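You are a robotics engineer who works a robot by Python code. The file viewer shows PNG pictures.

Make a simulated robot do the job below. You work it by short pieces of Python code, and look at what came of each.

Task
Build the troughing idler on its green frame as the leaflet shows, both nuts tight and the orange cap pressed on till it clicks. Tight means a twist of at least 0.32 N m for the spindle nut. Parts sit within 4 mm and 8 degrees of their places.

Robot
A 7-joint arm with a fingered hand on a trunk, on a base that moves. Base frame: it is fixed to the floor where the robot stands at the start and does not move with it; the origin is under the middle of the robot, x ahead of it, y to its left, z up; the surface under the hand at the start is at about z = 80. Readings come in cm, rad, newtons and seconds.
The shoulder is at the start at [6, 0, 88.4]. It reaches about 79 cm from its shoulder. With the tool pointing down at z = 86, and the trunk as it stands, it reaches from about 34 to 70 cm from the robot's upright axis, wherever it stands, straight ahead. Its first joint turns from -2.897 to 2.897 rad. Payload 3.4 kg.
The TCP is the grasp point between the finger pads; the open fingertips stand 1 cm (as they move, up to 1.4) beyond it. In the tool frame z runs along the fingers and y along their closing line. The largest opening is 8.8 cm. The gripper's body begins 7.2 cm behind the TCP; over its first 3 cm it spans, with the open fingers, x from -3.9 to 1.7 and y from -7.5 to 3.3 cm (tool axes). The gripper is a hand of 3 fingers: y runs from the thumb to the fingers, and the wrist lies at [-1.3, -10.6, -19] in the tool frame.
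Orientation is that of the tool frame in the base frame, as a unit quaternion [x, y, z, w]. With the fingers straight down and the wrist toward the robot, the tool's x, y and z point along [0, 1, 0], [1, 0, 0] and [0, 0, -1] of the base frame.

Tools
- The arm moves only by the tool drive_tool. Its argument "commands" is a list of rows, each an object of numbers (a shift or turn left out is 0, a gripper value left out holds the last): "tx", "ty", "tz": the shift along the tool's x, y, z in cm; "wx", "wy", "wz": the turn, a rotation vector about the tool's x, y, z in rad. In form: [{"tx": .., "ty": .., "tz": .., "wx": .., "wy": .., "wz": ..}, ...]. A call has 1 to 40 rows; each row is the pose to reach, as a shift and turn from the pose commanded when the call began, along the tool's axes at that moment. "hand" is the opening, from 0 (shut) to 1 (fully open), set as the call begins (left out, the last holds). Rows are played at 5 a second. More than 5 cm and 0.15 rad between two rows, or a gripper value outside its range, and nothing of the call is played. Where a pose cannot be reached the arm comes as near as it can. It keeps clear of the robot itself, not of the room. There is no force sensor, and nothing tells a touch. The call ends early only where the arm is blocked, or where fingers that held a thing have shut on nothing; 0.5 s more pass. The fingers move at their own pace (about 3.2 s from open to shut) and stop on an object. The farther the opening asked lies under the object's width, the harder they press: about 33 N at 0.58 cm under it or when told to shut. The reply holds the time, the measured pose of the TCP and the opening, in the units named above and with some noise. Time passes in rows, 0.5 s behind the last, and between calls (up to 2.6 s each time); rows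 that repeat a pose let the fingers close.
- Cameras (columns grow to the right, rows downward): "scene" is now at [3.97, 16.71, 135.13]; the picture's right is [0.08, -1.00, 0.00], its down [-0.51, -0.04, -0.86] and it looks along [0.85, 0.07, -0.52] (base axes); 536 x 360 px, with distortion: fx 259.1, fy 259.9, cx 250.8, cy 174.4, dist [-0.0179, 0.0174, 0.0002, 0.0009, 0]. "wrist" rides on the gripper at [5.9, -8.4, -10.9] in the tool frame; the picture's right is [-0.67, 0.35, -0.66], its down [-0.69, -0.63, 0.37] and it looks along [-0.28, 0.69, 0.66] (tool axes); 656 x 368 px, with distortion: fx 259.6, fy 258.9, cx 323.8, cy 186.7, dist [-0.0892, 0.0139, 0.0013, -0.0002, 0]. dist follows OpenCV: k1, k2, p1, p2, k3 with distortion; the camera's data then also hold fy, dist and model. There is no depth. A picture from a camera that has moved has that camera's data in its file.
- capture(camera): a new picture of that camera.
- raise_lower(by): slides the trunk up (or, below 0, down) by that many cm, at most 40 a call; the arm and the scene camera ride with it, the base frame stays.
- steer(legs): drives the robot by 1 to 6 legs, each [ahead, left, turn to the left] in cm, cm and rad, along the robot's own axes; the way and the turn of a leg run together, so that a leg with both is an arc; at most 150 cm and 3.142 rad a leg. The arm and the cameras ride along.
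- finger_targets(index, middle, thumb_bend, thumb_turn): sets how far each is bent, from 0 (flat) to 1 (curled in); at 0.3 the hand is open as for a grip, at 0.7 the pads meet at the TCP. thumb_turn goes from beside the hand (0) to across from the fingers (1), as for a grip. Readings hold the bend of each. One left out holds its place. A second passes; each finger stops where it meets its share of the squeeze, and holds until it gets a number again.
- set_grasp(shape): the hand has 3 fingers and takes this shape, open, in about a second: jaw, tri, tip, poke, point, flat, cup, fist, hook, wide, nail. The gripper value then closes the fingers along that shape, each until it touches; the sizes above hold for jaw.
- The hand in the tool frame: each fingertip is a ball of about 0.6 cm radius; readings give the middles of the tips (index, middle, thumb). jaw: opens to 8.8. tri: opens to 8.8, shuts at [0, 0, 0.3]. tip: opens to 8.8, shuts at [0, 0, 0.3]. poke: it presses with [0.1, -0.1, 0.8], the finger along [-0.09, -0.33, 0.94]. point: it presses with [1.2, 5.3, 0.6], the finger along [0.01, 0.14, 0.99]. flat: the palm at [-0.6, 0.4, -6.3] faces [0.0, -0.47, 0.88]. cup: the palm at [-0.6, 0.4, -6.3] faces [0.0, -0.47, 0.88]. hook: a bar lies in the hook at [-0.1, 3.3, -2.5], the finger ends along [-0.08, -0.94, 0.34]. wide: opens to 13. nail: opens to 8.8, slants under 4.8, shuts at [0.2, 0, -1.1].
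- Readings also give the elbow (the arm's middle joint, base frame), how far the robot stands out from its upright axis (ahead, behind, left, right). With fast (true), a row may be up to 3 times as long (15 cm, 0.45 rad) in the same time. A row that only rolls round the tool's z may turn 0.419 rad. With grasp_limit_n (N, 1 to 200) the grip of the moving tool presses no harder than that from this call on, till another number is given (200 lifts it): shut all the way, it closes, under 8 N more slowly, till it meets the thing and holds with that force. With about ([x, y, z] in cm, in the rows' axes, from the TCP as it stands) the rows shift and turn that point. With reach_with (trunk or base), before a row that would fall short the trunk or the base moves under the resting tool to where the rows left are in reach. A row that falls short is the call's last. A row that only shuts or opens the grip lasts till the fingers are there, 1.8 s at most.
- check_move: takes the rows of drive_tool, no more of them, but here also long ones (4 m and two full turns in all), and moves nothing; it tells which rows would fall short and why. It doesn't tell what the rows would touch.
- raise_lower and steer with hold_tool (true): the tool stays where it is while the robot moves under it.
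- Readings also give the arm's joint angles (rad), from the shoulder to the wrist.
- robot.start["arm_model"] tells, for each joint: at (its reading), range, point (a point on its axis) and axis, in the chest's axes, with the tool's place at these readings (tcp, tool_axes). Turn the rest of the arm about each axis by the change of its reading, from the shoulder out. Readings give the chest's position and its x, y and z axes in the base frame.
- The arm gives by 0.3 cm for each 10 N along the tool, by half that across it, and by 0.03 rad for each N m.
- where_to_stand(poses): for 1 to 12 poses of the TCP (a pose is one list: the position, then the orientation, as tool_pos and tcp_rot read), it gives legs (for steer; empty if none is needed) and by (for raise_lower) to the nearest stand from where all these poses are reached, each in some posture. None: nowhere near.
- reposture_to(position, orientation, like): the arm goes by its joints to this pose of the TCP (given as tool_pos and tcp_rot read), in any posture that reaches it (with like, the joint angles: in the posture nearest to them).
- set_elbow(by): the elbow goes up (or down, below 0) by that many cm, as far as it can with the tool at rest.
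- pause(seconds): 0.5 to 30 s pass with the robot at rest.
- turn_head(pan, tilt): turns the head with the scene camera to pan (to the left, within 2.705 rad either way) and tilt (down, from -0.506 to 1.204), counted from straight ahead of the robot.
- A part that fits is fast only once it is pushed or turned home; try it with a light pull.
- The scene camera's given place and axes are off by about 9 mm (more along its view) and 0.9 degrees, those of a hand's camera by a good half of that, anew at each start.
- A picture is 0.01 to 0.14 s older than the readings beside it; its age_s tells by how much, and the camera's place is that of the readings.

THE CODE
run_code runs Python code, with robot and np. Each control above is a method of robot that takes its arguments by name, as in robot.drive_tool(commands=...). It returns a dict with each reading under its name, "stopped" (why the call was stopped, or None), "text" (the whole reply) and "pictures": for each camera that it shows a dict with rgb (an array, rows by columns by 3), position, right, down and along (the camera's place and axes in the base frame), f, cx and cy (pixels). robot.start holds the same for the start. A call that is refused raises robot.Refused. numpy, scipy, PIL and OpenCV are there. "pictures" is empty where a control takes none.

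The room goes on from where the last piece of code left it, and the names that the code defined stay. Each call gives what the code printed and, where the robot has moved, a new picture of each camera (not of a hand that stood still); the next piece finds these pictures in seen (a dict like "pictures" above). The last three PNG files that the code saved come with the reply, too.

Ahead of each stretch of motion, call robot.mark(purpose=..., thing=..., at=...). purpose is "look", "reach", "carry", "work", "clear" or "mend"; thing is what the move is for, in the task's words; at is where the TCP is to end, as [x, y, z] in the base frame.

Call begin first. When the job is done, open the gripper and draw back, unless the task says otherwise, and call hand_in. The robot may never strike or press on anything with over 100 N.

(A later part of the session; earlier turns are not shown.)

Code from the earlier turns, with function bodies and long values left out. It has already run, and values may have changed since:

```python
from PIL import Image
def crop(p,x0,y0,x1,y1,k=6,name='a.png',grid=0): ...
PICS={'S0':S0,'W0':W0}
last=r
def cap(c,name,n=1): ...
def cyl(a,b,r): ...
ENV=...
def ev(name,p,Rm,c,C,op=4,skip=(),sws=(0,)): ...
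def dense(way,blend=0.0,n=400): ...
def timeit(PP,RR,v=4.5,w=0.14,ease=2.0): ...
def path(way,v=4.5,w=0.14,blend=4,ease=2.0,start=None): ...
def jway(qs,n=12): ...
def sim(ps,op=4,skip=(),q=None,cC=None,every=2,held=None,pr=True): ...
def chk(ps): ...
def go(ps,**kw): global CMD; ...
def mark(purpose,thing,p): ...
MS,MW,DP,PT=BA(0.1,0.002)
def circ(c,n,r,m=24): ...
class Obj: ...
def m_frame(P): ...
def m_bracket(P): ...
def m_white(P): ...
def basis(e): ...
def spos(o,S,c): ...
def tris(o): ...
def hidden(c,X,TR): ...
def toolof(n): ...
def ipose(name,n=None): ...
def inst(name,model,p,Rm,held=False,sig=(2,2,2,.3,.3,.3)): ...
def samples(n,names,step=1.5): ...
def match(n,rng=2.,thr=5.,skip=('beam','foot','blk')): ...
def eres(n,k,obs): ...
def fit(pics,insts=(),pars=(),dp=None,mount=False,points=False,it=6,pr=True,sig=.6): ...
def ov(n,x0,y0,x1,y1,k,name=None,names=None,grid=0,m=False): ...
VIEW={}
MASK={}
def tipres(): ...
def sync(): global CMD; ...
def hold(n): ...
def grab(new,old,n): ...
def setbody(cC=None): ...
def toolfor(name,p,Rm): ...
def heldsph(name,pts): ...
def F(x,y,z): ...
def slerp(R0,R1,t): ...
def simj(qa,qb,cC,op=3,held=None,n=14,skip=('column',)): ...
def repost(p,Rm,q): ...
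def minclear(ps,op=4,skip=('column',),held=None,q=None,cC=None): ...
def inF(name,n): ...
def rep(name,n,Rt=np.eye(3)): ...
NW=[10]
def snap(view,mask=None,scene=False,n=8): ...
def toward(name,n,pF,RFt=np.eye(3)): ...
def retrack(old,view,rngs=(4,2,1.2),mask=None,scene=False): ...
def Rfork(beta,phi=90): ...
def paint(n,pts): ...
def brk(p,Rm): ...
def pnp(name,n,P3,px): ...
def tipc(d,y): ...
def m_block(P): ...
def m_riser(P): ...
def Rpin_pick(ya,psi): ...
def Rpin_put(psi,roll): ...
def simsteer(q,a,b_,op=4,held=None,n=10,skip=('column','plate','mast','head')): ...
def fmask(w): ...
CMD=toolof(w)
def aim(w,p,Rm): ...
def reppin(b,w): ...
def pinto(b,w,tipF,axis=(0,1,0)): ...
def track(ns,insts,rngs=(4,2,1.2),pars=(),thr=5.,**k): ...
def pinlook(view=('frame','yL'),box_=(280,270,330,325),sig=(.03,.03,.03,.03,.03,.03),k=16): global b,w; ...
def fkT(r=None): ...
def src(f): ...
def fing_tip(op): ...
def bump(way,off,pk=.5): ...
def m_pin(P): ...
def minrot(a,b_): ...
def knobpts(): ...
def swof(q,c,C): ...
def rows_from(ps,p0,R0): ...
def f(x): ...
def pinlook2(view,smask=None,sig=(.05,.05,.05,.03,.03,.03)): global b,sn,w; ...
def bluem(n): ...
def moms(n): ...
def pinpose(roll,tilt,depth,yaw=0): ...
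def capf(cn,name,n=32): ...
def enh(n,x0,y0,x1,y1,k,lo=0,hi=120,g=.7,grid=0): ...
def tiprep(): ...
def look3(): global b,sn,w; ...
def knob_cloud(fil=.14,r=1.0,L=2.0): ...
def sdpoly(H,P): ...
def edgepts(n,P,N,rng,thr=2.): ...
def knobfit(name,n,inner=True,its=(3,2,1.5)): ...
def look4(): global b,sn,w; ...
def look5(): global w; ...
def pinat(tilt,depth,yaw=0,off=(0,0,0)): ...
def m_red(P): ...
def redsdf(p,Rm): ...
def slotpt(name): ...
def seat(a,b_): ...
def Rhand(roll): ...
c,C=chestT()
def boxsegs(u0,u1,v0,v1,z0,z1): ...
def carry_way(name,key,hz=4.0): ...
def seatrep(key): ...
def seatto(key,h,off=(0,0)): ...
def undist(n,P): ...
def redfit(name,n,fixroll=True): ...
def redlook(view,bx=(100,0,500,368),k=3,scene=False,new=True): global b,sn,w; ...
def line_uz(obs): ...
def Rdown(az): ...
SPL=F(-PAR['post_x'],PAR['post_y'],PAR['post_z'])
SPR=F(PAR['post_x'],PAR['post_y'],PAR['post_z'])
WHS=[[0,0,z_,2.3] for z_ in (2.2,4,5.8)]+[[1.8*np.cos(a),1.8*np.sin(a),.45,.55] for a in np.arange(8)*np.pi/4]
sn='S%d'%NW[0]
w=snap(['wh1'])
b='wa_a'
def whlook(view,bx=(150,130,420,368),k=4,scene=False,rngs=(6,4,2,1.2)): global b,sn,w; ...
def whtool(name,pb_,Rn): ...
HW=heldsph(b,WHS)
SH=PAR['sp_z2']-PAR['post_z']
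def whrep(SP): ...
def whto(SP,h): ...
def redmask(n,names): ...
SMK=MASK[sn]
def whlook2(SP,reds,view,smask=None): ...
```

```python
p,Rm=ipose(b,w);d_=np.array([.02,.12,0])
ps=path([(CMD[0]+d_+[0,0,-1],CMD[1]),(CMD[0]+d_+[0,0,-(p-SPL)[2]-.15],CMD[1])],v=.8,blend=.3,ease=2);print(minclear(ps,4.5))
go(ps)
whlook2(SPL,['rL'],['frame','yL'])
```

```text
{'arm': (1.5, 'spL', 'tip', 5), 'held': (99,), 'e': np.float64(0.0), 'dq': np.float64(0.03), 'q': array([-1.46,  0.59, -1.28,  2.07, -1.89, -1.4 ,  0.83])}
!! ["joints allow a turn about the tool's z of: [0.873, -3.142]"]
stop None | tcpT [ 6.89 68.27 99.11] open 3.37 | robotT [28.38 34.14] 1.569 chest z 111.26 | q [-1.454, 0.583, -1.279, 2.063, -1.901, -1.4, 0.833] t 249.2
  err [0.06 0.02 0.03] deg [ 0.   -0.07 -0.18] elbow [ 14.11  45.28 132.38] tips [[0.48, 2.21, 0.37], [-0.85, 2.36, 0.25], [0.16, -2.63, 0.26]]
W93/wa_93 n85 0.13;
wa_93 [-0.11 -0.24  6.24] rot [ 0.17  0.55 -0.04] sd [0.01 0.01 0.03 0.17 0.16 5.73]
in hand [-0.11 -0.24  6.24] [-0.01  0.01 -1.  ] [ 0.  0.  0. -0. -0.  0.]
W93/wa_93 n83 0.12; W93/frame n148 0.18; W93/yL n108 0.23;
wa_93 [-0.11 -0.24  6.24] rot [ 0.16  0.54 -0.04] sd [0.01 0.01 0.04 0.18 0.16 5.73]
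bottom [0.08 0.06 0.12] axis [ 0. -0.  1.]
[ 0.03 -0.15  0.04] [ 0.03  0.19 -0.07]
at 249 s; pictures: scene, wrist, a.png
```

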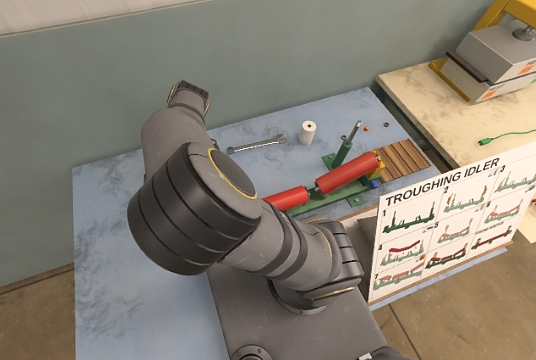

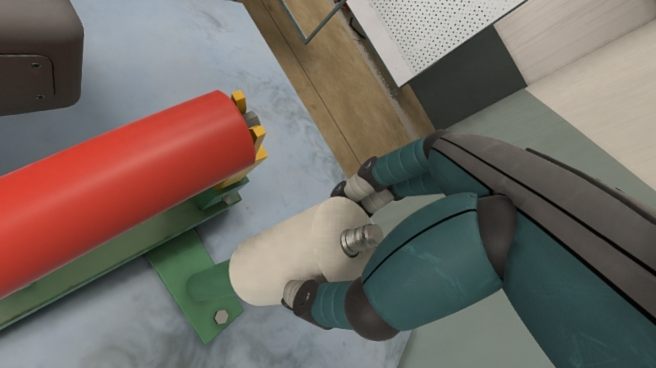

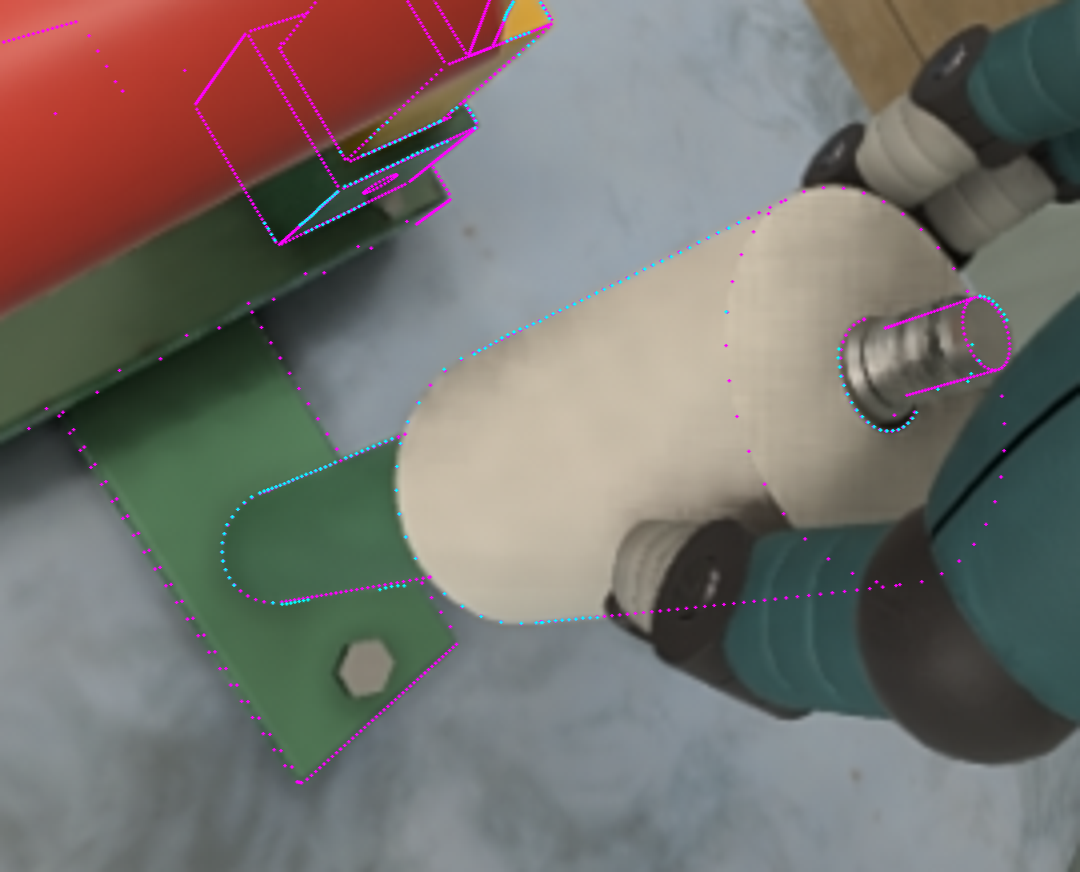

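```python
mark('clear','first white roller',SPL+[0,0,14])
go([(CMD[0]+[0,0,-.1],CMD[1])]*4,hand=.66)
inst('wL','white',SPL,np.eye(3),False,sig=(.05,.05,.3,.01,.01,.01));ENV['wL']=cyl(SPL,SPL+[0,0,8],2.25)
w=snap(['frame','yL','wL']);capf('wrist',w,16);MASK[w]=fmask(w)+redmask(w,['rL']);track([w],['wL'],(3,2,1.2),thr=3);w94=w
Image.fromarray(np.hstack([crop(PICS[w],325,205,395,275,11,None,10),ov(w,325,205,395,275,11)])).save('a.png')
PW2=ipose('wh2')[0];Rg=Rdown(135);gp=PW2+[0,0,6.2]-Rg@[-.18,0,0];hov=gp+[0,0,4.2]
way=[(CMD[0]+[0,0,7],CMD[1]),([30,78,103],Rdown(165)),(hov+[-2,0,3],Rg),(hov,Rg)]
psA=path(way,v=4.5,blend=3,ease=2.5);qe=sim(psA,6,('column',),every=2)
qe=sim([(gp,Rg)],6,('column',),q=qe);Rp=Rdown(125)
psC=path([(gp+[0,0,10],Rg),(SPR+[-1,3,SH+6.2+3],Rp),(SPR+[0,0,SH+6.2+2.3],Rp),(SPR+[0,0,SH+1+6.2],Rp)],v=3.5,blend=4,start=(gp,Rg));qe=sim(psC,4.5,('column','wh2'),q=qe,held=HW);print(swof(qe,c,C))
qe=sim([(SPR+[0,0,z_],Rp) for z_ in (14,10,6.2)],4.5,('column','wh2'),q=qe,every=1)
```

```text
!! ["joints allow a turn about the tool's z of: [0.873, -3.142]"]
stop None | tcpT [ 6.97 68.27 99.01] open 5.92 | robotT [28.38 34.14] 1.569 chest z 111.25 | q [-1.447, 0.588, -1.271, 2.066, -1.895, -1.396, 0.826] t 250.5
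  err [0.13 0.03 0.03] deg [-0.08  0.07 -0.17] elbow [ 13.72  45.87 132.36] tips [[0.47, 3.44, 0.5], [-0.89, 3.6, 0.28], [0.0, -3.59, 0.31]]
W94/frame n155 0.23; W94/yL n112 0.27; W94/wL n91 0.22;
wL [ 7.06 68.34 93.04] rot [ 0.02 -0.06 -0.  ] sd [0.02 0.01 0.04 0.1  0.18 0.57]
0 [  6.84  68.24 100.68] [-1.49  0.55 -1.32  2.05 -1.94 -1.41  0.87] e0.0 dq0.05 [(0.6, 'wL', 'tip'), (2.3, 'spL', 'tip')] 
2 [ 10.18  69.65 105.55] [-1.54  0.45 -1.49  2.01 -2.05 -1.47  0.98] e0.0 dq0.08 [(2.0, 'spL', 'tip'), (3.7, 'wL', 'tip')] 
4 [ 17.97  72.93 104.55] [-1.26  0.48 -1.46  2.02 -2.04 -1.49  0.92] e0.0 dq0.16 [(6.4, 'wL', 'tip'), (7.2, 'spL', 'fing')] 
6 [ 25.76  76.21 103.55] [-0.91  0.57 -1.36  1.94 -1.98 -1.53  0.89] e0.0 dq0.18 [(8.0, 'leaf', 'sh'), (10.9, 'mast', 'sh')] 
8 [ 33.53  78.56 101.32] [-0.58  0.7  -1.26  1.85 -1.88 -1.55  0.87] e0.0 dq0.15 [(8.0, 'leaf', 'sh'), (10.9, 'mast', 'sh')] 
10 [41.14 79.77 97.71] [-0.3   0.84 -1.16  1.76 -1.76 -1.54  0.86] e0.0 dq0.14 [(8.0, 'leaf', 'sh'), (10.4, 'spR', 'cam')] 
12 [48.72 80.96 94.03] [-0.05  1.   -1.08  1.59 -1.64 -1.52  0.91] e0.0 dq0.12 [(4.0, 'spR', 'cam'), (5.1, 'wh2', 'tip')] 
14 [52.22 81.21 90.41] [ 0.09  1.12 -1.02  1.47 -1.58 -1.5   0.91] e0.0 dq0.04 [(0.6, 'spR', 'cam'), (1.8, 'wh2', 'tip')] 
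0 [52.22 81.21 86.21] [ 0.12  1.2  -0.96  1.45 -1.53 -1.45  0.86] e0.0 dq0.08 [(0.6, 'spR', 'cam'), (0.7, 'wh2', 'tip')] 
0 [52.22 81.21 87.8 ] [ 0.11  1.17 -0.98  1.46 -1.55 -1.47  0.88] e0.0 dq0.03 [(0.6, 'spR', 'cam'), (4.4, 'postR', 'cam')] (1.4, 'table')
1 [52.22 81.21 90.99] [ 0.08  1.11 -1.02  1.47 -1.59 -1.5   0.91] e0.0 dq0.06 [(0.6, 'spR', 'cam'), (7.5, 'postR', 'cam')] (4.6, 'table')
2 [52.27 81.08 94.18] [ 0.06  1.05 -1.07  1.48 -1.63 -1.54  0.95] e0.0 dq0.06 [(1.9, 'spR', 'cam'), (8.0, 'leaf', 'sh')] (7.8, 'table')
4 [ 53.14  78.78 100.  ] [ 0.04  0.93 -1.17  1.53 -1.71 -1.61  1.  ] e0.0 dq0.06 [(6.4, 'spR', 'hand6'), (8.0, 'leaf', 'sh')] (7.4, 'postR')
6 [ 54.42  75.4  105.26] [ 0.02  0.81 -1.27  1.57 -1.79 -1.68  1.04] e0.0 dq0.05 [(4.4, 'spR', 'tip'), (8.0, 'leaf', 'sh')] (4.5, 'spR')
8 [ 55.8   71.7  110.23] [ 0.03  0.72 -1.37  1.56 -1.87 -1.76  1.09] e0.0 dq0.05 [(6.7, 'spR', 'tip'), (8.0, 'leaf', 'sh')] (1.6, 'spR')
10 [ 56.99  68.24 109.74] [ 0.07  0.7  -1.4   1.62 -1.91 -1.78  1.  ] e0.0 dq0.04 [(6.6, 'spR', 'tip'), (8.0, 'leaf', 'sh')] (0.8, 'spR')
(np.float64(0.7625416007872005), array([ 33.36,  57.33, 130.69]))
0 [ 56.99  68.24 106.94] [ 0.08  0.73 -1.37  1.68 -1.88 -1.74  0.95] e0.0 dq0.06 [(4.0, 'spR', 'tip'), (8.0, 'leaf', 'sh')] 
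1 [ 56.99  68.24 102.94] [ 0.1   0.79 -1.31  1.74 -1.84 -1.68  0.87] e0.0 dq0.08 [(1.7, 'spR', 'tip'), (6.0, 'rR', 'tip')] 
2 [56.99 68.24 99.14] [ 0.13  0.85 -1.24  1.78 -1.79 -1.63  0.8 ] e0.0 dq0.07 [(1.7, 'spR', 'tip'), (3.6, 'rR', 'tip')]
at 251 s; pictures: scene, wrist, a.png
```

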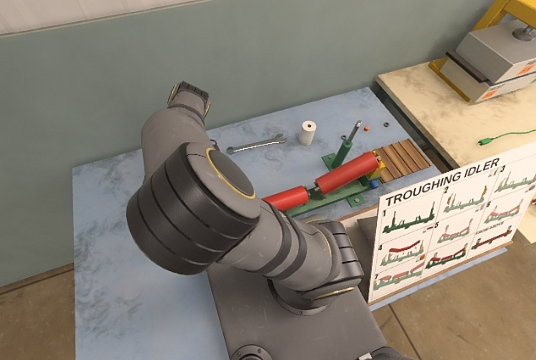

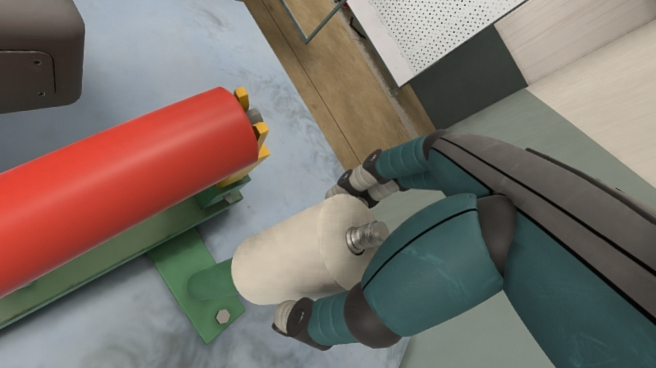

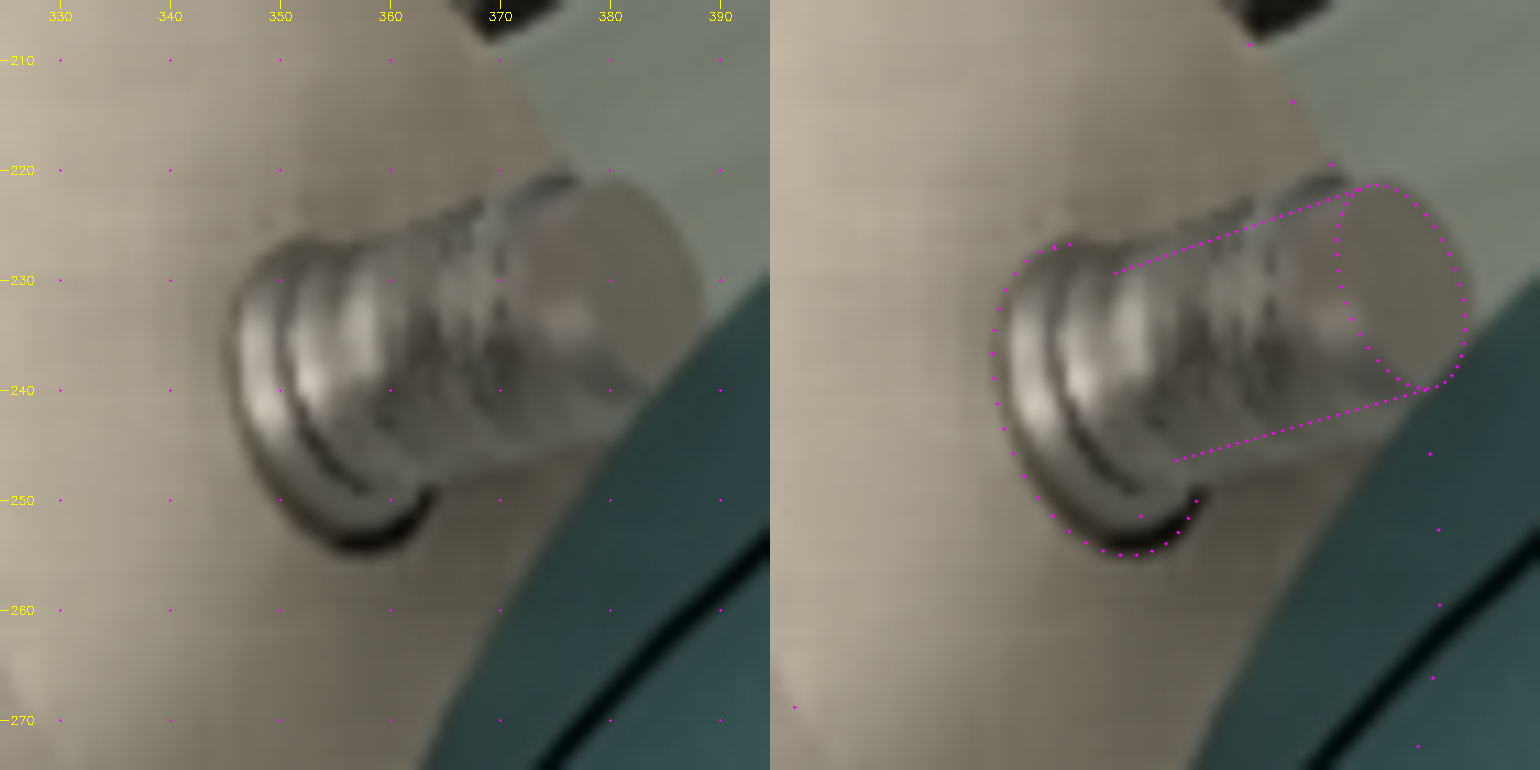

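```python
import inspect
print(WHS, PW2, ipose('wh2'))
for az in (100,115,150,160,170,180):
    Rg=Rdown(az);gp=PW2+[0,0,6.2]-Rg@[-.18,0,0];hov=gp+[0,0,4.2]
    way=[(CMD[0]+[0,0,7],CMD[1]),(np.array([30,78,103.]),Rdown((200+az)/2)),(hov+[-2,0,3],Rg),(hov,Rg),(gp,Rg)]
    ps=path(way)
    print(az,minclear(ps,op=5.9,skip=('column','wL','wh2')))
cap('scene','S95',8);crop(PICS['S95'] if 'PICS' in globals() else 'S95',0,0,536,360,2,'a.png')
```

```text
[[0, 0, 2.2, 2.3], [0, 0, 4, 2.3], [0, 0, 5.8, 2.3], [np.float64(1.8), np.float64(0.0), 0.45, 0.55], [np.float64(1.2727922061357857), np.float64(1.2727922061357855), 0.45, 0.55], [np.float64(1.1021821192326179e-16), np.float64(1.8), 0.45, 0.55], [np.float64(-1.2727922061357855), np.float64(1.2727922061357857), 0.45, 0.55], [np.float64(-1.8), np.float64(2.2043642384652358e-16), 0.45, 0.55], [np.float64(-1.272792206135786), np.float64(-1.2727922061357855), 0.45, 0.55], [np.float64(-3.3065463576978537e-16), np.float64(-1.8), 0.45, 0.55], [np.float64(1.2727922061357853), np.float64(-1.272792206135786), 0.45, 0.55]] [52.35 81.34 80.01] (array([52.35, 81.34, 80.01]), array([[1., 0., 0.],
       [0., 1., 0.],
       [0., 0., 1.]]))
100 {'arm': (-1.5, 'spR', 'hand0', 16), 'held': (99,), 'e': np.float64(0.0), 'dq': np.float64(0.15), 'q': array([-0.07,  1.09, -0.99,  1.79, -1.28, -1.12,  1.15])}
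115 {'arm': (-1.0, 'spR', 'hand0', 14), 'held': (99,), 'e': np.float64(0.01), 'dq': np.float64(0.18), 'q': array([ 0.01,  1.13, -0.98,  1.66, -1.39, -1.27,  1.02])}
150 {'arm': (0.2, 'spR', 'cam', 13), 'held': (99,), 'e': np.float64(0.01), 'dq': np.float64(0.18), 'q': array([ 0.18,  1.26, -0.95,  1.27, -1.62, -1.57,  0.75])}
160 {'arm': (1.3, 'spR', 'cam', 12), 'held': (99,), 'e': np.float64(0.01), 'dq': np.float64(0.19), 'q': array([ 0.23,  1.3 , -0.95,  1.15, -1.69, -1.65,  0.67])}
170 {'arm': (2.1, 'spL', 'tip', 2), 'held': (99,), 'e': np.float64(0.01), 'dq': np.float64(0.19), 'q': array([ 0.27,  1.35, -0.94,  1.01, -1.75, -1.72,  0.6 ])}
180 {'arm': (2.1, 'spL', 'tip', 2), 'held': (99,), 'e': np.float64(0.01), 'dq': np.float64(0.19), 'q': array([ 0.31,  1.39, -0.93,  0.87, -1.82, -1.79,  0.53])}
at 251 s; pictures: a.png
```

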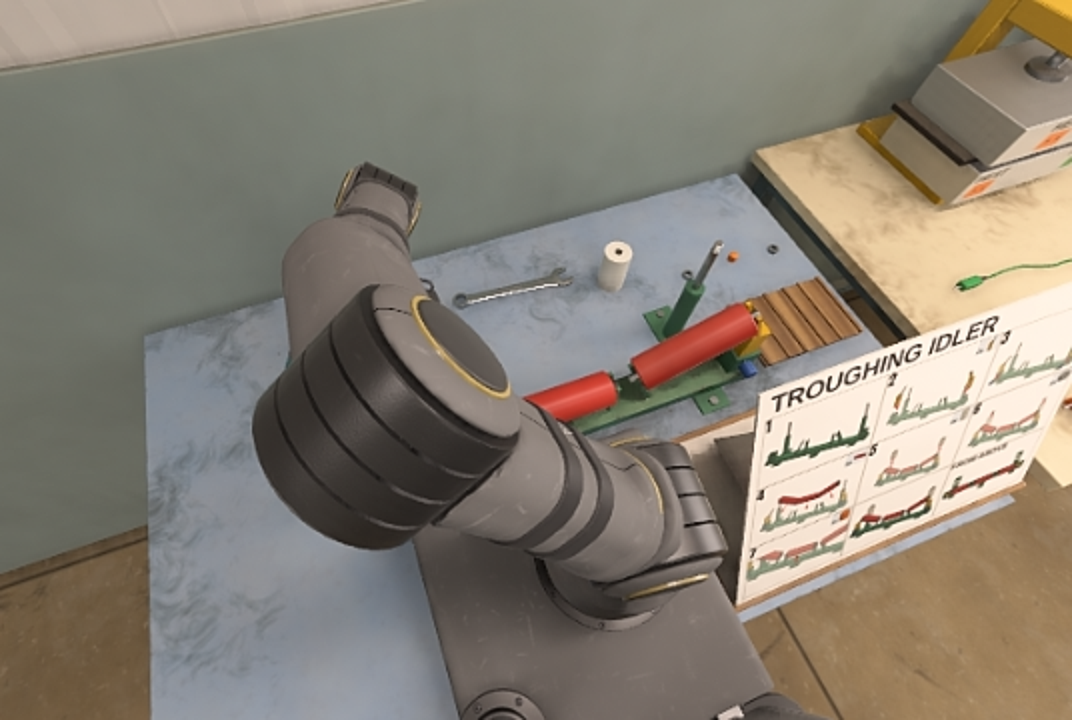

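```python
az=175
Rg=Rdown(az);gp=PW2+[0,0,6.2]-Rg@[-.18,0,0];hov=gp+[0,0,4.2]
way=[(CMD[0]+[0,0,7],CMD[1]),(np.array([30,79,103.]),Rdown(190)),(hov+[-2,0,3],Rg),(hov,Rg),(gp,Rg)]
ps=path(way);q1=sim(ps,op=5.9,skip=('column',),every=2)
HS=np.c_[(np.array(WHS)[:,:3]+PW2-gp)@Rg,np.array(WHS)[:,3]]
for azp in (125,150,175):
    Rp=Rdown(azp);tp=SPR+[0,0,SH+1.1+6.2]
    ps2=path([(gp+[0,0,6],Rg),(gp+[0,-1,22],Rdown((az+azp)/2)),(tp+[-.5,2,1.5],Rp),(tp,Rp),(SPR+[0,0,6.1],Rp)],start=(gp,Rg))
    print(azp,minclear(ps2,op=4.5,skip=('column','wh2'),q=q1), minclear(ps2[:-6],op=4.5,skip=('column','wh2','table'),q=q1,held=HS)['held'])
```

```text
0 [  6.84  68.24 101.15] [-1.5   0.54 -1.33  2.04 -1.95 -1.41  0.88] e0.0 dq0.06 [(0.5, 'wL', 'tip'), (2.2, 'spL', 'tip')] 
2 [ 11.86  70.58 105.33] [-1.41  0.48 -1.42  1.97 -2.07 -1.53  0.9 ] e0.0 dq0.15 [(2.1, 'spL', 'tip'), (3.5, 'wL', 'tip')] 
4 [ 19.68  74.21 104.33] [-1.03  0.58 -1.31  1.87 -2.07 -1.64  0.75] e0.0 dq0.19 [(8.0, 'leaf', 'sh'), (8.1, 'wL', 'tip')] 
6 [ 27.51  77.81 103.29] [-0.66  0.72 -1.2   1.69 -2.04 -1.75  0.64] e0.0 dq0.18 [(8.0, 'leaf', 'sh'), (10.9, 'mast', 'sh')] 
8 [ 35.45  79.58 100.43] [-0.37  0.87 -1.12  1.55 -1.98 -1.8   0.56] e0.0 dq0.14 [(8.0, 'leaf', 'sh'), (10.9, 'mast', 'sh')] 
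10 [43.27 80.41 96.74] [-0.09  1.03 -1.06  1.37 -1.91 -1.82  0.53] e0.0 dq0.14 [(6.7, 'spR', 'cam'), (8.0, 'leaf', 'sh')] 
12 [50.62 81.1  92.32] [ 0.19  1.22 -0.99  1.07 -1.83 -1.82  0.58] e0.0 dq0.16 [(3.3, 'wh2', 'tip'), (3.6, 'spR', 'cam')] 
13 [52.33 81.16 88.38] [ 0.27  1.33 -0.96  0.96 -1.8  -1.79  0.58] e0.0 dq0.11 [(0.7, 'wh2', 'tip'), (4.2, 'spR', 'cam')] 
14 [52.33 81.16 86.21] [ 0.29  1.37 -0.94  0.94 -1.78 -1.76  0.57] e0.0 dq0.04 [(0.7, 'wh2', 'tip'), (4.2, 'spR', 'cam')] 
125 {'arm': (-2.7, 'spR', 'hand0', 9), 'held': (99,), 'e': np.float64(0.0), 'dq': np.float64(0.13), 'q': array([ 0.13,  0.84, -1.24,  1.78, -1.79, -1.62,  0.8 ])} (8.3, 'spR', 5)
150 {'arm': (-2.7, 'spR', 'hand0', 8), 'held': (99,), 'e': np.float64(0.01), 'dq': np.float64(0.12), 'q': array([ 0.24,  0.94, -1.17,  1.56, -1.92, -1.82,  0.53])} (9.9, 'postR', 2)
175 {'arm': (-2.7, 'spR', 'hand0', 8), 'held': (99,), 'e': np.float64(0.01), 'dq': np.float64(0.19), 'q': array([ 0.52,  0.78, -0.64,  1.36, -2.4 , -1.74,  0.41])} (9.9, 'postR', 2)
at 251 s; pictures: none, as the robot has not moved
```

```python
Rp=Rdown(150);tp=SPR+[0,0,SH+1.1+6.2];print(SH,SPR,tp)
ps2=path([(gp+[0,0,6],Rg),(gp+[0,-1,22],Rdown(162)),(tp+[-.5,2,1.5],Rp),(tp,Rp),(SPR+[0,0,6.1],Rp)],start=(gp,Rg))
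sim(ps2,op=4.5,skip=('column','wh2'),q=q1,every=1,held=HS)
```

```text
9.598660948048348 [56.99 68.24 92.94] [ 56.99  68.24 109.84]
0 [52.33 81.16 88.42] [ 0.27  1.33 -0.96  0.96 -1.8  -1.79  0.58] e0.0 dq0.05 [(2.1, 'table', 'cam'), (6.7, 'leaf', 'upper')] (2.1, 'table')
1 [52.33 81.07 92.83] [ 0.25  1.24 -0.99  1.   -1.82 -1.84  0.61] e0.0 dq0.09 [(6.5, 'table', 'cam'), (7.0, 'leaf', 'upper')] (6.5, 'table')
2 [52.33 80.84 97.25] [ 0.23  1.15 -1.02  1.03 -1.83 -1.89  0.67] e0.0 dq0.09 [(7.2, 'leaf', 'upper'), (9.9, 'postR', 'hand0')] (9.9, 'postR')
3 [ 52.33  80.57 101.66] [ 0.22  1.06 -1.06  1.04 -1.84 -1.93  0.76] e0.0 dq0.08 [(7.3, 'leaf', 'upper'), (10.1, 'postR', 'cam')] (10.1, 'postR')
4 [ 52.43  80.07 106.03] [ 0.22  0.99 -1.09  1.04 -1.84 -1.97  0.85] e0.0 dq0.09 [(7.4, 'leaf', 'upper'), (9.9, 'spR', 'hand0')] (9.9, 'spR')
5 [ 53.54  77.28 109.08] [ 0.21  0.9  -1.14  1.13 -1.87 -2.    0.87] e0.0 dq0.09 [(6.9, 'spR', 'cam'), (7.6, 'leaf', 'upper')] (6.9, 'spR')
6 [ 55.18  73.37 110.34] [ 0.21  0.83 -1.21  1.25 -1.92 -2.01  0.82] e0.0 dq0.12 [(3.2, 'spR', 'cam'), (7.7, 'leaf', 'upper')] (3.2, 'spR')
7 [ 56.64  69.43 109.79] [ 0.22  0.8  -1.26  1.37 -1.97 -2.    0.74] e0.0 dq0.12 [(0.9, 'spR', 'cam'), (7.7, 'leaf', 'upper')] (0.9, 'spR')
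8 [ 56.99  68.24 105.67] [ 0.22  0.84 -1.24  1.48 -1.97 -1.93  0.63] e0.0 dq0.11 [(-2.7, 'spR', 'hand0'), (4.9, 'rR', 'cam')] (-2.7, 'spR')
9 [ 56.99  68.24 101.25] [ 0.23  0.9  -1.2   1.54 -1.94 -1.85  0.56] e0.0 dq0.07 [(-2.7, 'spR', 'hand2'), (2.0, 'postR', 'hand0')] (-2.7, 'spR')
10 [56.99 68.24 99.04] [ 0.23  0.94 -1.17  1.56 -1.92 -1.82  0.53] e0.0 dq0.03 [(-2.7, 'spR', 'hand2'), (-0.3, 'postR', 'hand0')] (-2.7, 'spR')
at 251 s; pictures: none, as the robot has not moved
```

```python
import linecache,re
hits=[]
for k,v in list(linecache.cache.items()):
    if len(v)>=3:
        for i,l in enumerate(v[2]):
            if re.search(r'\bHS\b',l) and 'site-packages' not in k: hits.append((k,l))
for h in hits: print(h)
```

```text
('code20', 'HS=np.array([[-1.27,-10.6,-19,5.3],[-1.27,-8.5,-16.2,4.5],[-1.27,-6.4,-13.4,3.9],[-1.1,-4.6,-10.4,3],[-1.1,-2,-8.6,2.8],[-.8,1,-7.6,2.4],[0,-4,-7,2],[6.2,-9.1,-11.6,2.3],[4,-8.2,-12.6,1.5]])\n')
('code20', "    for i,h in enumerate(HS): S.append((p+Rm@h[:3],h[3],'cam' if i>=7 else 'hand%d'%i))\n")
('code93', "print(HS);print(PINS);print(ipose('pin1'));print(ipose('block'))\n")
('code94', "print(HS);print(PINS);print(ipose('pin1'));print(ipose('block'))\n")
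('code188', 'HS=np.c_[(np.array(WHS)[:,:3]+PW2-gp)@Rg,np.array(WHS)[:,3]]\n')
('code188', "    print(azp,minclear(ps2,op=4.5,skip=('column','wh2'),q=q1), minclear(ps2[:-6],op=4.5,skip=('column','wh2','table'),q=q1,held=HS)['held'])")
('code189', "sim(ps2,op=4.5,skip=('column','wh2'),q=q1,every=1,held=HS)")
at 251 s; pictures: none, as the robot has not moved
```

```python
HS=np.array([[-1.27,-10.6,-19,5.3],[-1.27,-8.5,-16.2,4.5],[-1.27,-6.4,-13.4,3.9],[-1.1,-4.6,-10.4,3],[-1.1,-2,-8.6,2.8],[-.8,1,-7.6,2.4],[0,-4,-7,2],[6.2,-9.1,-11.6,2.3],[4,-8.2,-12.6,1.5]])
HW=np.c_[(np.array(WHS)[:,:3]+PW2-gp)@Rg,np.array(WHS)[:,3]]
for azp in (110,125,150,175):
    Rp=Rdown(azp);tp=SPR+[0,0,SH+1.1+6.2]
    ps2=path([(gp+[0,0,6],Rg),(gp+[0,-1,22],Rdown((az+azp)/2)),(tp+[-.5,2,1.5],Rp),(tp,Rp),(SPR+[0,0,6.1],Rp)],start=(gp,Rg))
    print(azp,minclear(ps2,op=4.5,skip=('column','wh2'),q=q1), minclear(ps2[:-4],op=4.5,skip=('column','wh2','table'),q=q1,held=HW)['held'])
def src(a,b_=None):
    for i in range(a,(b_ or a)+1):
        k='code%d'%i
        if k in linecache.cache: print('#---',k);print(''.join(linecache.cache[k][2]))
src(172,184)
```

```text
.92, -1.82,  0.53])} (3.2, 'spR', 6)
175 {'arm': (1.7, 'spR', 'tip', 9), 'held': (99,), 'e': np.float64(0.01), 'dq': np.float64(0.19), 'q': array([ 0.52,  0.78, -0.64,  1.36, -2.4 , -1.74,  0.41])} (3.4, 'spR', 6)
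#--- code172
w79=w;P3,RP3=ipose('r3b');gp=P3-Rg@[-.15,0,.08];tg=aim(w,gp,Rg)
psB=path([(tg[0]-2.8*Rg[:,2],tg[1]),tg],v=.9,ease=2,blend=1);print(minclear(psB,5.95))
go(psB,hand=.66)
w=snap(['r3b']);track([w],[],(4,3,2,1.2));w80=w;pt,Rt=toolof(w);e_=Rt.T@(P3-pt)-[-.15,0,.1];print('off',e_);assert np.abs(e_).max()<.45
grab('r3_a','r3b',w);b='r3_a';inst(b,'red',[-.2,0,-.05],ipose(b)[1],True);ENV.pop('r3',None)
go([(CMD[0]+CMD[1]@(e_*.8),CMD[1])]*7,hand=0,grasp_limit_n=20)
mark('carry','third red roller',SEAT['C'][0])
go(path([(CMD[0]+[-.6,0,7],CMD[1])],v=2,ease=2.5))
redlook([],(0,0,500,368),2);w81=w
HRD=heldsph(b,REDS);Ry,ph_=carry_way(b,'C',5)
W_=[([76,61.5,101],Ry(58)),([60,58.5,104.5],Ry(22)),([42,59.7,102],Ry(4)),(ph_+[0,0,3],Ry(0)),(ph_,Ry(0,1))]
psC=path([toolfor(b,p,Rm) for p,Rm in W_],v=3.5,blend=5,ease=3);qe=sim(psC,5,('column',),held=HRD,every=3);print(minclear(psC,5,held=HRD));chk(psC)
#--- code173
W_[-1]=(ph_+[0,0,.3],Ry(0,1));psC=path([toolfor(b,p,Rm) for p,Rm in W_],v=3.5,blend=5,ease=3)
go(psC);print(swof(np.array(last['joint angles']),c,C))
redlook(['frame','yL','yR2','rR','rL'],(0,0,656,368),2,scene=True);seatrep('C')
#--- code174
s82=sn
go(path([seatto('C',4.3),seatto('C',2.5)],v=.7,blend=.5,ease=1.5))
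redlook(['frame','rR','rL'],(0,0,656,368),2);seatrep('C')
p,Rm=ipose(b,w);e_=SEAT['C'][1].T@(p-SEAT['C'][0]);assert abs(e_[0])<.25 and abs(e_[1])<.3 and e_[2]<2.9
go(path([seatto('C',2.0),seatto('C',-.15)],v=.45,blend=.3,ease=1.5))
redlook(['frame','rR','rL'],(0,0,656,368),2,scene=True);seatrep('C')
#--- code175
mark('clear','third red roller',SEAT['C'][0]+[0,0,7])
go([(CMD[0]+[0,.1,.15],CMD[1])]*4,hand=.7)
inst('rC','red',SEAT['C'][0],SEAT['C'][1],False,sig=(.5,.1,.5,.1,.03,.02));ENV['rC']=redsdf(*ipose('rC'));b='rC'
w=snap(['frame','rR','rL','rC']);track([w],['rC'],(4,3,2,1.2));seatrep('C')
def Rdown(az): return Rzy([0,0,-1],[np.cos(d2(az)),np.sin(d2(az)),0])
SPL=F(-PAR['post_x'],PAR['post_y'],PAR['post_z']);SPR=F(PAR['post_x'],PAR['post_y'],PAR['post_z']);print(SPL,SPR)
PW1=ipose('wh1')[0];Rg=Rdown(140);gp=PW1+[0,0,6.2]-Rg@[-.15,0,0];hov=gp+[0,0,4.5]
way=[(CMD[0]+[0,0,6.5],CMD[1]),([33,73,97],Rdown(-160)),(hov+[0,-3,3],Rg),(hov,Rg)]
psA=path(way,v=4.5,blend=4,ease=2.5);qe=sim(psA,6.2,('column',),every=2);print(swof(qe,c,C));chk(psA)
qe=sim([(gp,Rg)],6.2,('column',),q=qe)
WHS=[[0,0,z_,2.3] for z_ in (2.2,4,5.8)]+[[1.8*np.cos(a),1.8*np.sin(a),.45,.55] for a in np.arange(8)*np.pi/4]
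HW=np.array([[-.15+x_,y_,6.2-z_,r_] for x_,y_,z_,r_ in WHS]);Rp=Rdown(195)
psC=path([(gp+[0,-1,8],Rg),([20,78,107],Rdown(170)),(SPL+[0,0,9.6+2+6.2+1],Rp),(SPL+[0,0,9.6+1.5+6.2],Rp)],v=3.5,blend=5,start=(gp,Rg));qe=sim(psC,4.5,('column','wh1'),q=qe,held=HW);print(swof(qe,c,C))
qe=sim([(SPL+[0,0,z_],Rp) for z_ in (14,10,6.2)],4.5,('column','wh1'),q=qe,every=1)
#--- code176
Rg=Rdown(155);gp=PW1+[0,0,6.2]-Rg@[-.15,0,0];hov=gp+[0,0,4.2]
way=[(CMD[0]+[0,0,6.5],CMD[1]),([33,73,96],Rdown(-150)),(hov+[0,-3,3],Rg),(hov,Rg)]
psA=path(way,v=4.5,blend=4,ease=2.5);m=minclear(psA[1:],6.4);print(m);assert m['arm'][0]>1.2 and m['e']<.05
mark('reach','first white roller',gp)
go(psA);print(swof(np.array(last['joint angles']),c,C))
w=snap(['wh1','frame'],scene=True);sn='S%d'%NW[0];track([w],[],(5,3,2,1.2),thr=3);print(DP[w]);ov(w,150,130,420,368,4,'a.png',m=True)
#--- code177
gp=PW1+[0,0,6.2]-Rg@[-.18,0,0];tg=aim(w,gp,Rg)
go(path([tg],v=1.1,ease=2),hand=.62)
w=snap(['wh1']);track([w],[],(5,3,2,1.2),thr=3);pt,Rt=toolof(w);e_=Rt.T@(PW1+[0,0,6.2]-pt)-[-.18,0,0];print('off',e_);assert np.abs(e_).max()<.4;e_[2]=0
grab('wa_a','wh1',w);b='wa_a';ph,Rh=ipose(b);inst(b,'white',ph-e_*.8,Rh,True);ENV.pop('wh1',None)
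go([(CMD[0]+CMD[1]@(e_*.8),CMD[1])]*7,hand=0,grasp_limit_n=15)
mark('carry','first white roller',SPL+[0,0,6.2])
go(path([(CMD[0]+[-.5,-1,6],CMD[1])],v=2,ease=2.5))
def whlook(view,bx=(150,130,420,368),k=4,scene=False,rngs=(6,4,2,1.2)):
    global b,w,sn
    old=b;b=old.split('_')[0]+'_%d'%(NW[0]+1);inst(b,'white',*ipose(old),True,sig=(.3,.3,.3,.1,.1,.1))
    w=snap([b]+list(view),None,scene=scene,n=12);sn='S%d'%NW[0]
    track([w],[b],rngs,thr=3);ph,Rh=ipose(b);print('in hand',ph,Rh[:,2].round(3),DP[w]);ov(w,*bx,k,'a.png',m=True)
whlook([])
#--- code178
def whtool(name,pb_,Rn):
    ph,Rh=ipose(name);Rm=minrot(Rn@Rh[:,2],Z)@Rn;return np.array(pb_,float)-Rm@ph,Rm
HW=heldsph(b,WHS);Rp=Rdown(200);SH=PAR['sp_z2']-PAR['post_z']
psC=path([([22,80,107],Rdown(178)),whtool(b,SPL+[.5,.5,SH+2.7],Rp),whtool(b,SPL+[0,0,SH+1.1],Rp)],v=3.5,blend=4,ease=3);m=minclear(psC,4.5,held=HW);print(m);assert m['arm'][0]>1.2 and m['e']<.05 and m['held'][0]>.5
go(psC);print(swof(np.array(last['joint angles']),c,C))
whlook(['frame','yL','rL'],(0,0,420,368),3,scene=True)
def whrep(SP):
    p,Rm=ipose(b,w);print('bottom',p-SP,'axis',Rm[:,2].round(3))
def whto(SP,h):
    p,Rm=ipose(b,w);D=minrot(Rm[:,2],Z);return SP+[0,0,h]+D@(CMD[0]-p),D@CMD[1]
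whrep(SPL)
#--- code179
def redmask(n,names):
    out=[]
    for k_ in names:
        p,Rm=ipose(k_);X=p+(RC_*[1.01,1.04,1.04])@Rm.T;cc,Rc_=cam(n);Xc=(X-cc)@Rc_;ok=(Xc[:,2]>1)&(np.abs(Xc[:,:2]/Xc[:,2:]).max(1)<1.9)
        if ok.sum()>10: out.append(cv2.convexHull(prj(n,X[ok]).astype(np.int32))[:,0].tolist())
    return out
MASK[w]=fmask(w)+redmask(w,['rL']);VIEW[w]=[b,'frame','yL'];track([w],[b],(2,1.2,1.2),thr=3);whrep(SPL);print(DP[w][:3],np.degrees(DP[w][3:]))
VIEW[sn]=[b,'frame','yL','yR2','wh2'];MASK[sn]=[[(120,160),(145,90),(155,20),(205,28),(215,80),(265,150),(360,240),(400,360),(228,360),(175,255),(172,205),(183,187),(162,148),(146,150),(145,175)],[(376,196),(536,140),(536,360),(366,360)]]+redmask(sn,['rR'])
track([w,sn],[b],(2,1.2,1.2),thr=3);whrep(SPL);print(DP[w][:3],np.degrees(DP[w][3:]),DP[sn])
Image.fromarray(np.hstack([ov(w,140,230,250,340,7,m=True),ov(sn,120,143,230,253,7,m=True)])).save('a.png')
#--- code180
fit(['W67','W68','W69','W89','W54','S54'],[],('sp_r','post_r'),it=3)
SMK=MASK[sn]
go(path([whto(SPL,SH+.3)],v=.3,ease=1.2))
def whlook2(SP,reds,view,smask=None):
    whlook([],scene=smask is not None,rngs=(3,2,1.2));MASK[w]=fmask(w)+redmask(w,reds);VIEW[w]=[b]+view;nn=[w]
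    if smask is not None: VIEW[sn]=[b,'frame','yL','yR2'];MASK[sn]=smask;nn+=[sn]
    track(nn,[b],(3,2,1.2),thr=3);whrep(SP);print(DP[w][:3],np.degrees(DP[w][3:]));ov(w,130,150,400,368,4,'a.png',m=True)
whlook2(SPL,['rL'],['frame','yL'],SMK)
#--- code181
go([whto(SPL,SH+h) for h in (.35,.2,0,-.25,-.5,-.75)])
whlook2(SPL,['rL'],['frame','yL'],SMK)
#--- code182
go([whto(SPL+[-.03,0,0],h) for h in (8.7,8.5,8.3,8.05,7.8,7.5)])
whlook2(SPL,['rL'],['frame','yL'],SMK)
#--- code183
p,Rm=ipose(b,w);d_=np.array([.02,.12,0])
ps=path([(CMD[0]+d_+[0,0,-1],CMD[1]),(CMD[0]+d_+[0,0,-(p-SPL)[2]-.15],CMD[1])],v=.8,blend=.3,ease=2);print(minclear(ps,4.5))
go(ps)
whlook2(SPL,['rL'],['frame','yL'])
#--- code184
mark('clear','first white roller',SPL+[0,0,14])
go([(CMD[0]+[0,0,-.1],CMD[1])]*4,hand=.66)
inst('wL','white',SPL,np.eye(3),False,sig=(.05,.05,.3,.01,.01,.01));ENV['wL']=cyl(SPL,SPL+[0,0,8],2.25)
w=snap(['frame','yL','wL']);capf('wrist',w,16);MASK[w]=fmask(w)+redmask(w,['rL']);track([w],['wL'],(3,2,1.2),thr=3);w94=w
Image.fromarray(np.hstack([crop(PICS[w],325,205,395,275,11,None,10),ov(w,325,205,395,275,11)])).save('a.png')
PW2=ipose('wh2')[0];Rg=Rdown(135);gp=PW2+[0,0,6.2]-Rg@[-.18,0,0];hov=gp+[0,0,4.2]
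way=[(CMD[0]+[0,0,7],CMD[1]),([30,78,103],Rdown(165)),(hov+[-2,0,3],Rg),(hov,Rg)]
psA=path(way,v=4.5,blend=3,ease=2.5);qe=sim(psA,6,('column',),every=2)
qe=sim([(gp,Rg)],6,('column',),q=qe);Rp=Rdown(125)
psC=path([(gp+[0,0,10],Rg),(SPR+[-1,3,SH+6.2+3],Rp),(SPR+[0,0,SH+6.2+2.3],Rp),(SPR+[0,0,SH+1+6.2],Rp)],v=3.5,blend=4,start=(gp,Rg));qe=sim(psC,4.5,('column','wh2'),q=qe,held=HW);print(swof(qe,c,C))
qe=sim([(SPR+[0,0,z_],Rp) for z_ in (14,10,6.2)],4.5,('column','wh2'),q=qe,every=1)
at 251 s; pictures: none, as the robot has not moved
```

```python
Rg=Rdown(172);gp=PW2+[0,0,6.2]-Rg@[-.18,0,0];hov=gp+[0,0,4.2]
way=[(CMD[0]+[0,0,7],CMD[1]),(np.array([30,79,103.]),Rdown(188)),(hov+[-2,0,3],Rg),(hov,Rg)]
psA=path(way,v=4.5,blend=3,ease=2.5);m=minclear(psA[2:],5.9);print(m);assert m['arm'][0]>1.0 and m['e']<.05
mark('reach','second white roller',gp)
go(psA);print(swof(np.array(last['joint angles']),c,C))
w=snap(['wh2','frame'],scene=True);sn='S%d'%NW[0];MASK[w]=fmask(w)+redmask(w,['rR','rC']);track([w],[],(5,3,2,1.2),thr=3);print(DP[w]);ov(w,0,0,656,368,2,'a.png',m=True)
```

```text
{'arm': (1.8, 'wh2', 'tip', 12), 'held': (99,), 'e': np.float64(0.01), 'dq': np.float64(0.19), 'q': array([ 0.25,  1.28, -0.97,  1.01, -1.79, -1.8 ,  0.61])}
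!! ["joints allow a turn about the tool's z of: [2.269, -0.698]"]
stop None | tcpT [52.51 81.04 90.02] open 5.94 | robotT [28.38 34.14] 1.569 chest z 111.24 | q [0.276, 1.262, -0.923, 1.009, -1.836, -1.775, 0.609] t 254.2
  err [ 0.18 -0.12 -0.39] deg [0.05 0.1  0.24] elbow [ 37.99  64.19 117.18] tips [[0.47, 3.44, 0.5], [-0.98, 3.58, 0.25], [0.0, -3.59, 0.31]]
(np.float64(0.8638910063455991), array([ 38.37,  64.1 , 117.09]))
W95/wh2 n146 0.10; W95/frame n56 0.41;
[-0.13 -0.18 -0.13  0.   -0.    0.  ]
at 254 s; pictures: scene, wrist, a.png
```

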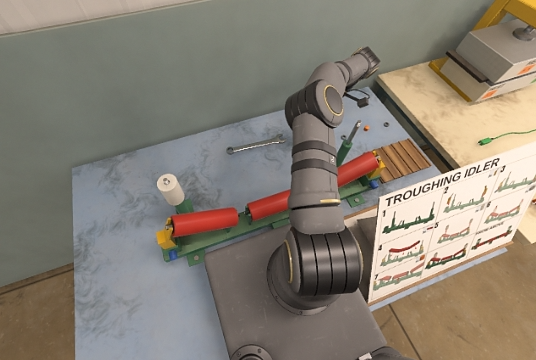

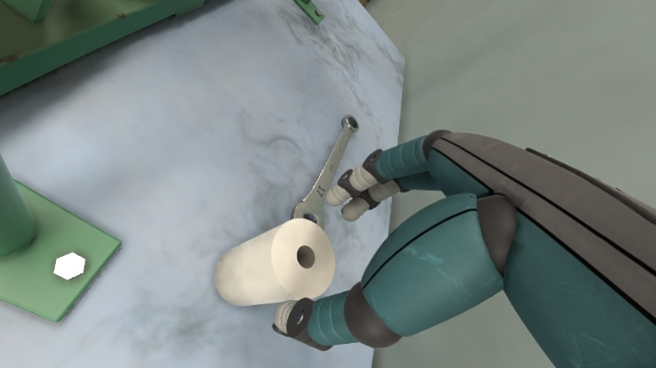

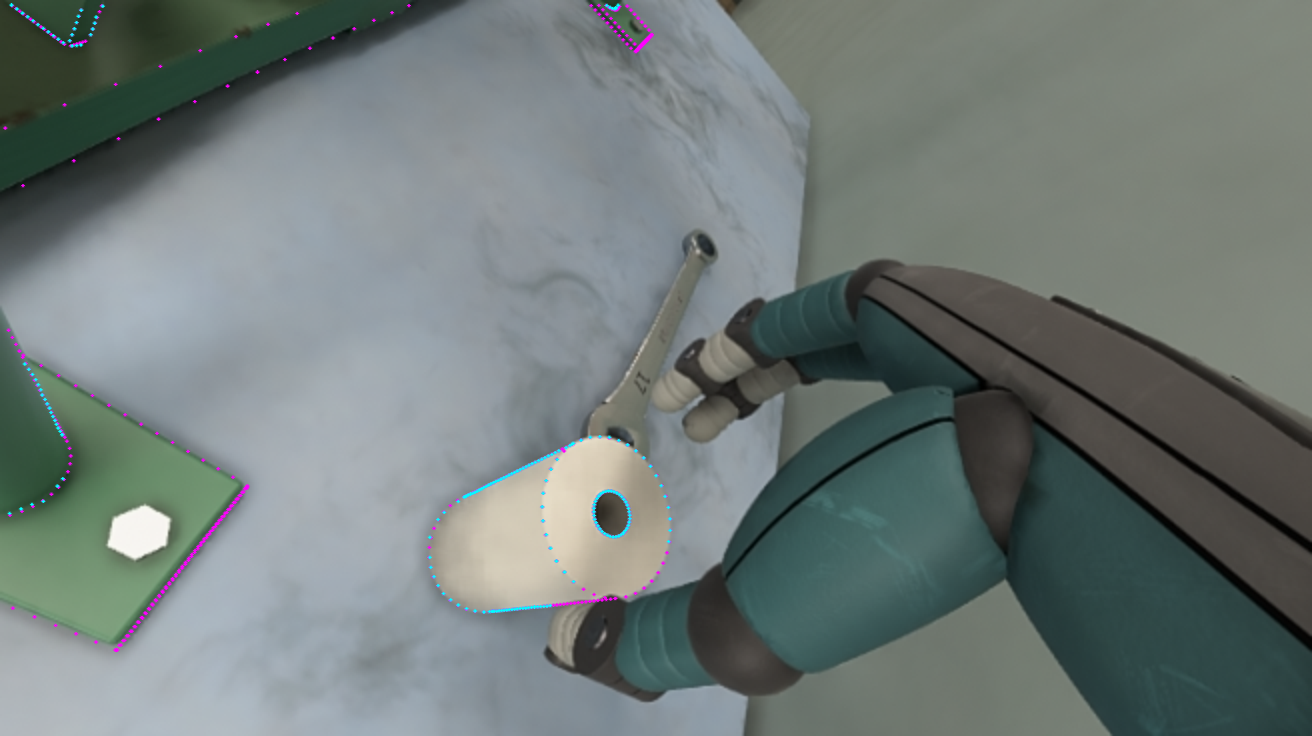

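```python
tg=aim(w,gp,Rg)
go(path([tg],v=1.1,ease=2),hand=.62)
w=snap(['wh2']);track([w],[],(5,3,2,1.2),thr=3);pt,Rt=toolof(w);e_=Rt.T@(PW2+[0,0,6.2]-pt)-[-.18,0,0];print('off',e_);assert np.abs(e_).max()<.4;e_[2]=0
grab('wb_a','wh2',w);b='wb_a';ph,Rh=ipose(b);inst(b,'white',ph-e_*.8,Rh,True);ENV.pop('wh2',None)
go([(CMD[0]+CMD[1]@(e_*.8),CMD[1])]*7,hand=0,grasp_limit_n=15)
mark('carry','second white roller',SPR+[0,0,6.2])
go(path([(CMD[0]+[.2,-.8,6],CMD[1])],v=2,ease=2.5))
whlook([])
HW=heldsph(b,WHS);Rp=Rdown(130)
psC=path([(gp+[1,-3,21],Rdown(150)),whtool(b,SPR+[-.5,1,SH+2.7],Rp),whtool(b,SPR+[0,0,SH+1.1],Rp)],v=3.5,blend=4,ease=3);qe=sim(psC,4.5,('column',),held=HW)
```

```text
!! ["joints allow a turn about the tool's z of: [2.269, -0.524]"]
stop None | tcpT [52.31 81.49 86.5 ] open 5.45 | robotT [28.38 34.14] 1.569 chest z 111.24 | q [0.284, 1.335, -0.894, 0.979, -1.81, -1.712, 0.609] t 255.9
  err [ 0.11  0.04 -0.07] deg [-0.22  0.02 -0.08] elbow [ 38.49  64.23 115.19] tips [[0.59, 3.34, 0.38], [-1.02, 3.27, 0.31], [-0.03, -3.35, 0.19]]
W96/wh2 n115 0.13;
off [ 0.1  -0.1   0.17]
!! ["joints allow a turn about the tool's z of: [2.269, -0.524]"]
stop None | tcpT [52.18 81.34 86.28] open 3.62 | robotT [28.38 34.14] 1.569 chest z 111.23 | q [0.283, 1.333, -0.895, 0.986, -1.81, -1.71, 0.604] t 257.4
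  err [-0.09 -0.02 -0.29] deg [-0.22  0.02 -0.08] elbow [ 38.42  64.57 115.26] tips [[0.52, 2.27, 0.28], [-0.95, 2.46, 0.33], [-0.02, -2.57, 0.17]]
!! ["joints allow a turn about the tool's z of: [2.269, -0.698]"]
stop None | tcpT [52.49 80.58 92.47] open 3.59 | robotT [28.38 34.14] 1.569 chest z 111.23 | q [0.251, 1.201, -0.944, 1.058, -1.862, -1.796, 0.614] t 258.9
  err [ 0.02  0.03 -0.1 ] deg [-0.12 -0.04  0.07] elbow [ 37.39  63.47 119.05] tips [[0.52, 2.27, 0.28], [-0.96, 2.38, 0.26], [-0.02, -2.57, 0.17]]
W97/wb_97 n102 0.09;
wb_97 [-0.11 -0.14  6.31] rot [0.04 0.61 0.02] sd [0.01 0.01 0.02 0.13 0.11 5.73]
in hand [-0.11 -0.14  6.31] [-0.01 -0.   -1.  ] [ 0.  0.  0. -0. -0.  0.]
0 [52.53 80.38 93.63] [ 0.24  1.16 -0.96  1.1  -1.86 -1.8   0.63] e0.0 dq0.04 [(3.4, 'spR', 'cam'), (7.1, 'leaf', 'upper')] (7.2, 'table')
2 [52.85 79.51 98.97] [ 0.2   1.03 -1.02  1.19 -1.87 -1.82  0.73] e0.0 dq0.08 [(6.3, 'spR', 'cam'), (7.3, 'leaf', 'upper')] (8.4, 'postR')
4 [ 53.3   78.22 105.31] [ 0.17  0.89 -1.1   1.26 -1.88 -1.85  0.89] e0.0 dq0.08 [(7.6, 'leaf', 'upper'), (7.9, 'spR', 'tip')] (7.7, 'spR')
6 [ 54.82  73.65 109.41] [ 0.11  0.74 -1.23  1.44 -1.92 -1.82  0.97] e0.0 dq0.10 [(6.6, 'spR', 'tip'), (7.8, 'leaf', 'sh')] (3.0, 'spR')
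8 [ 56.5   68.82 110.83] [ 0.08  0.65 -1.34  1.58 -1.97 -1.79  0.99] e0.0 dq0.05 [(7.5, 'spR', 'tip'), (7.8, 'leaf', 'sh')] (1.8, 'spR')
9 [ 56.78  68.25 109.96] [ 0.1   0.66 -1.34  1.6  -1.97 -1.78  0.96] e0.0 dq0.03 [(6.8, 'spR', 'tip'), (7.8, 'leaf', 'sh')] (0.9, 'spR')
at 259 s; pictures: scene, wrist, a.png
```

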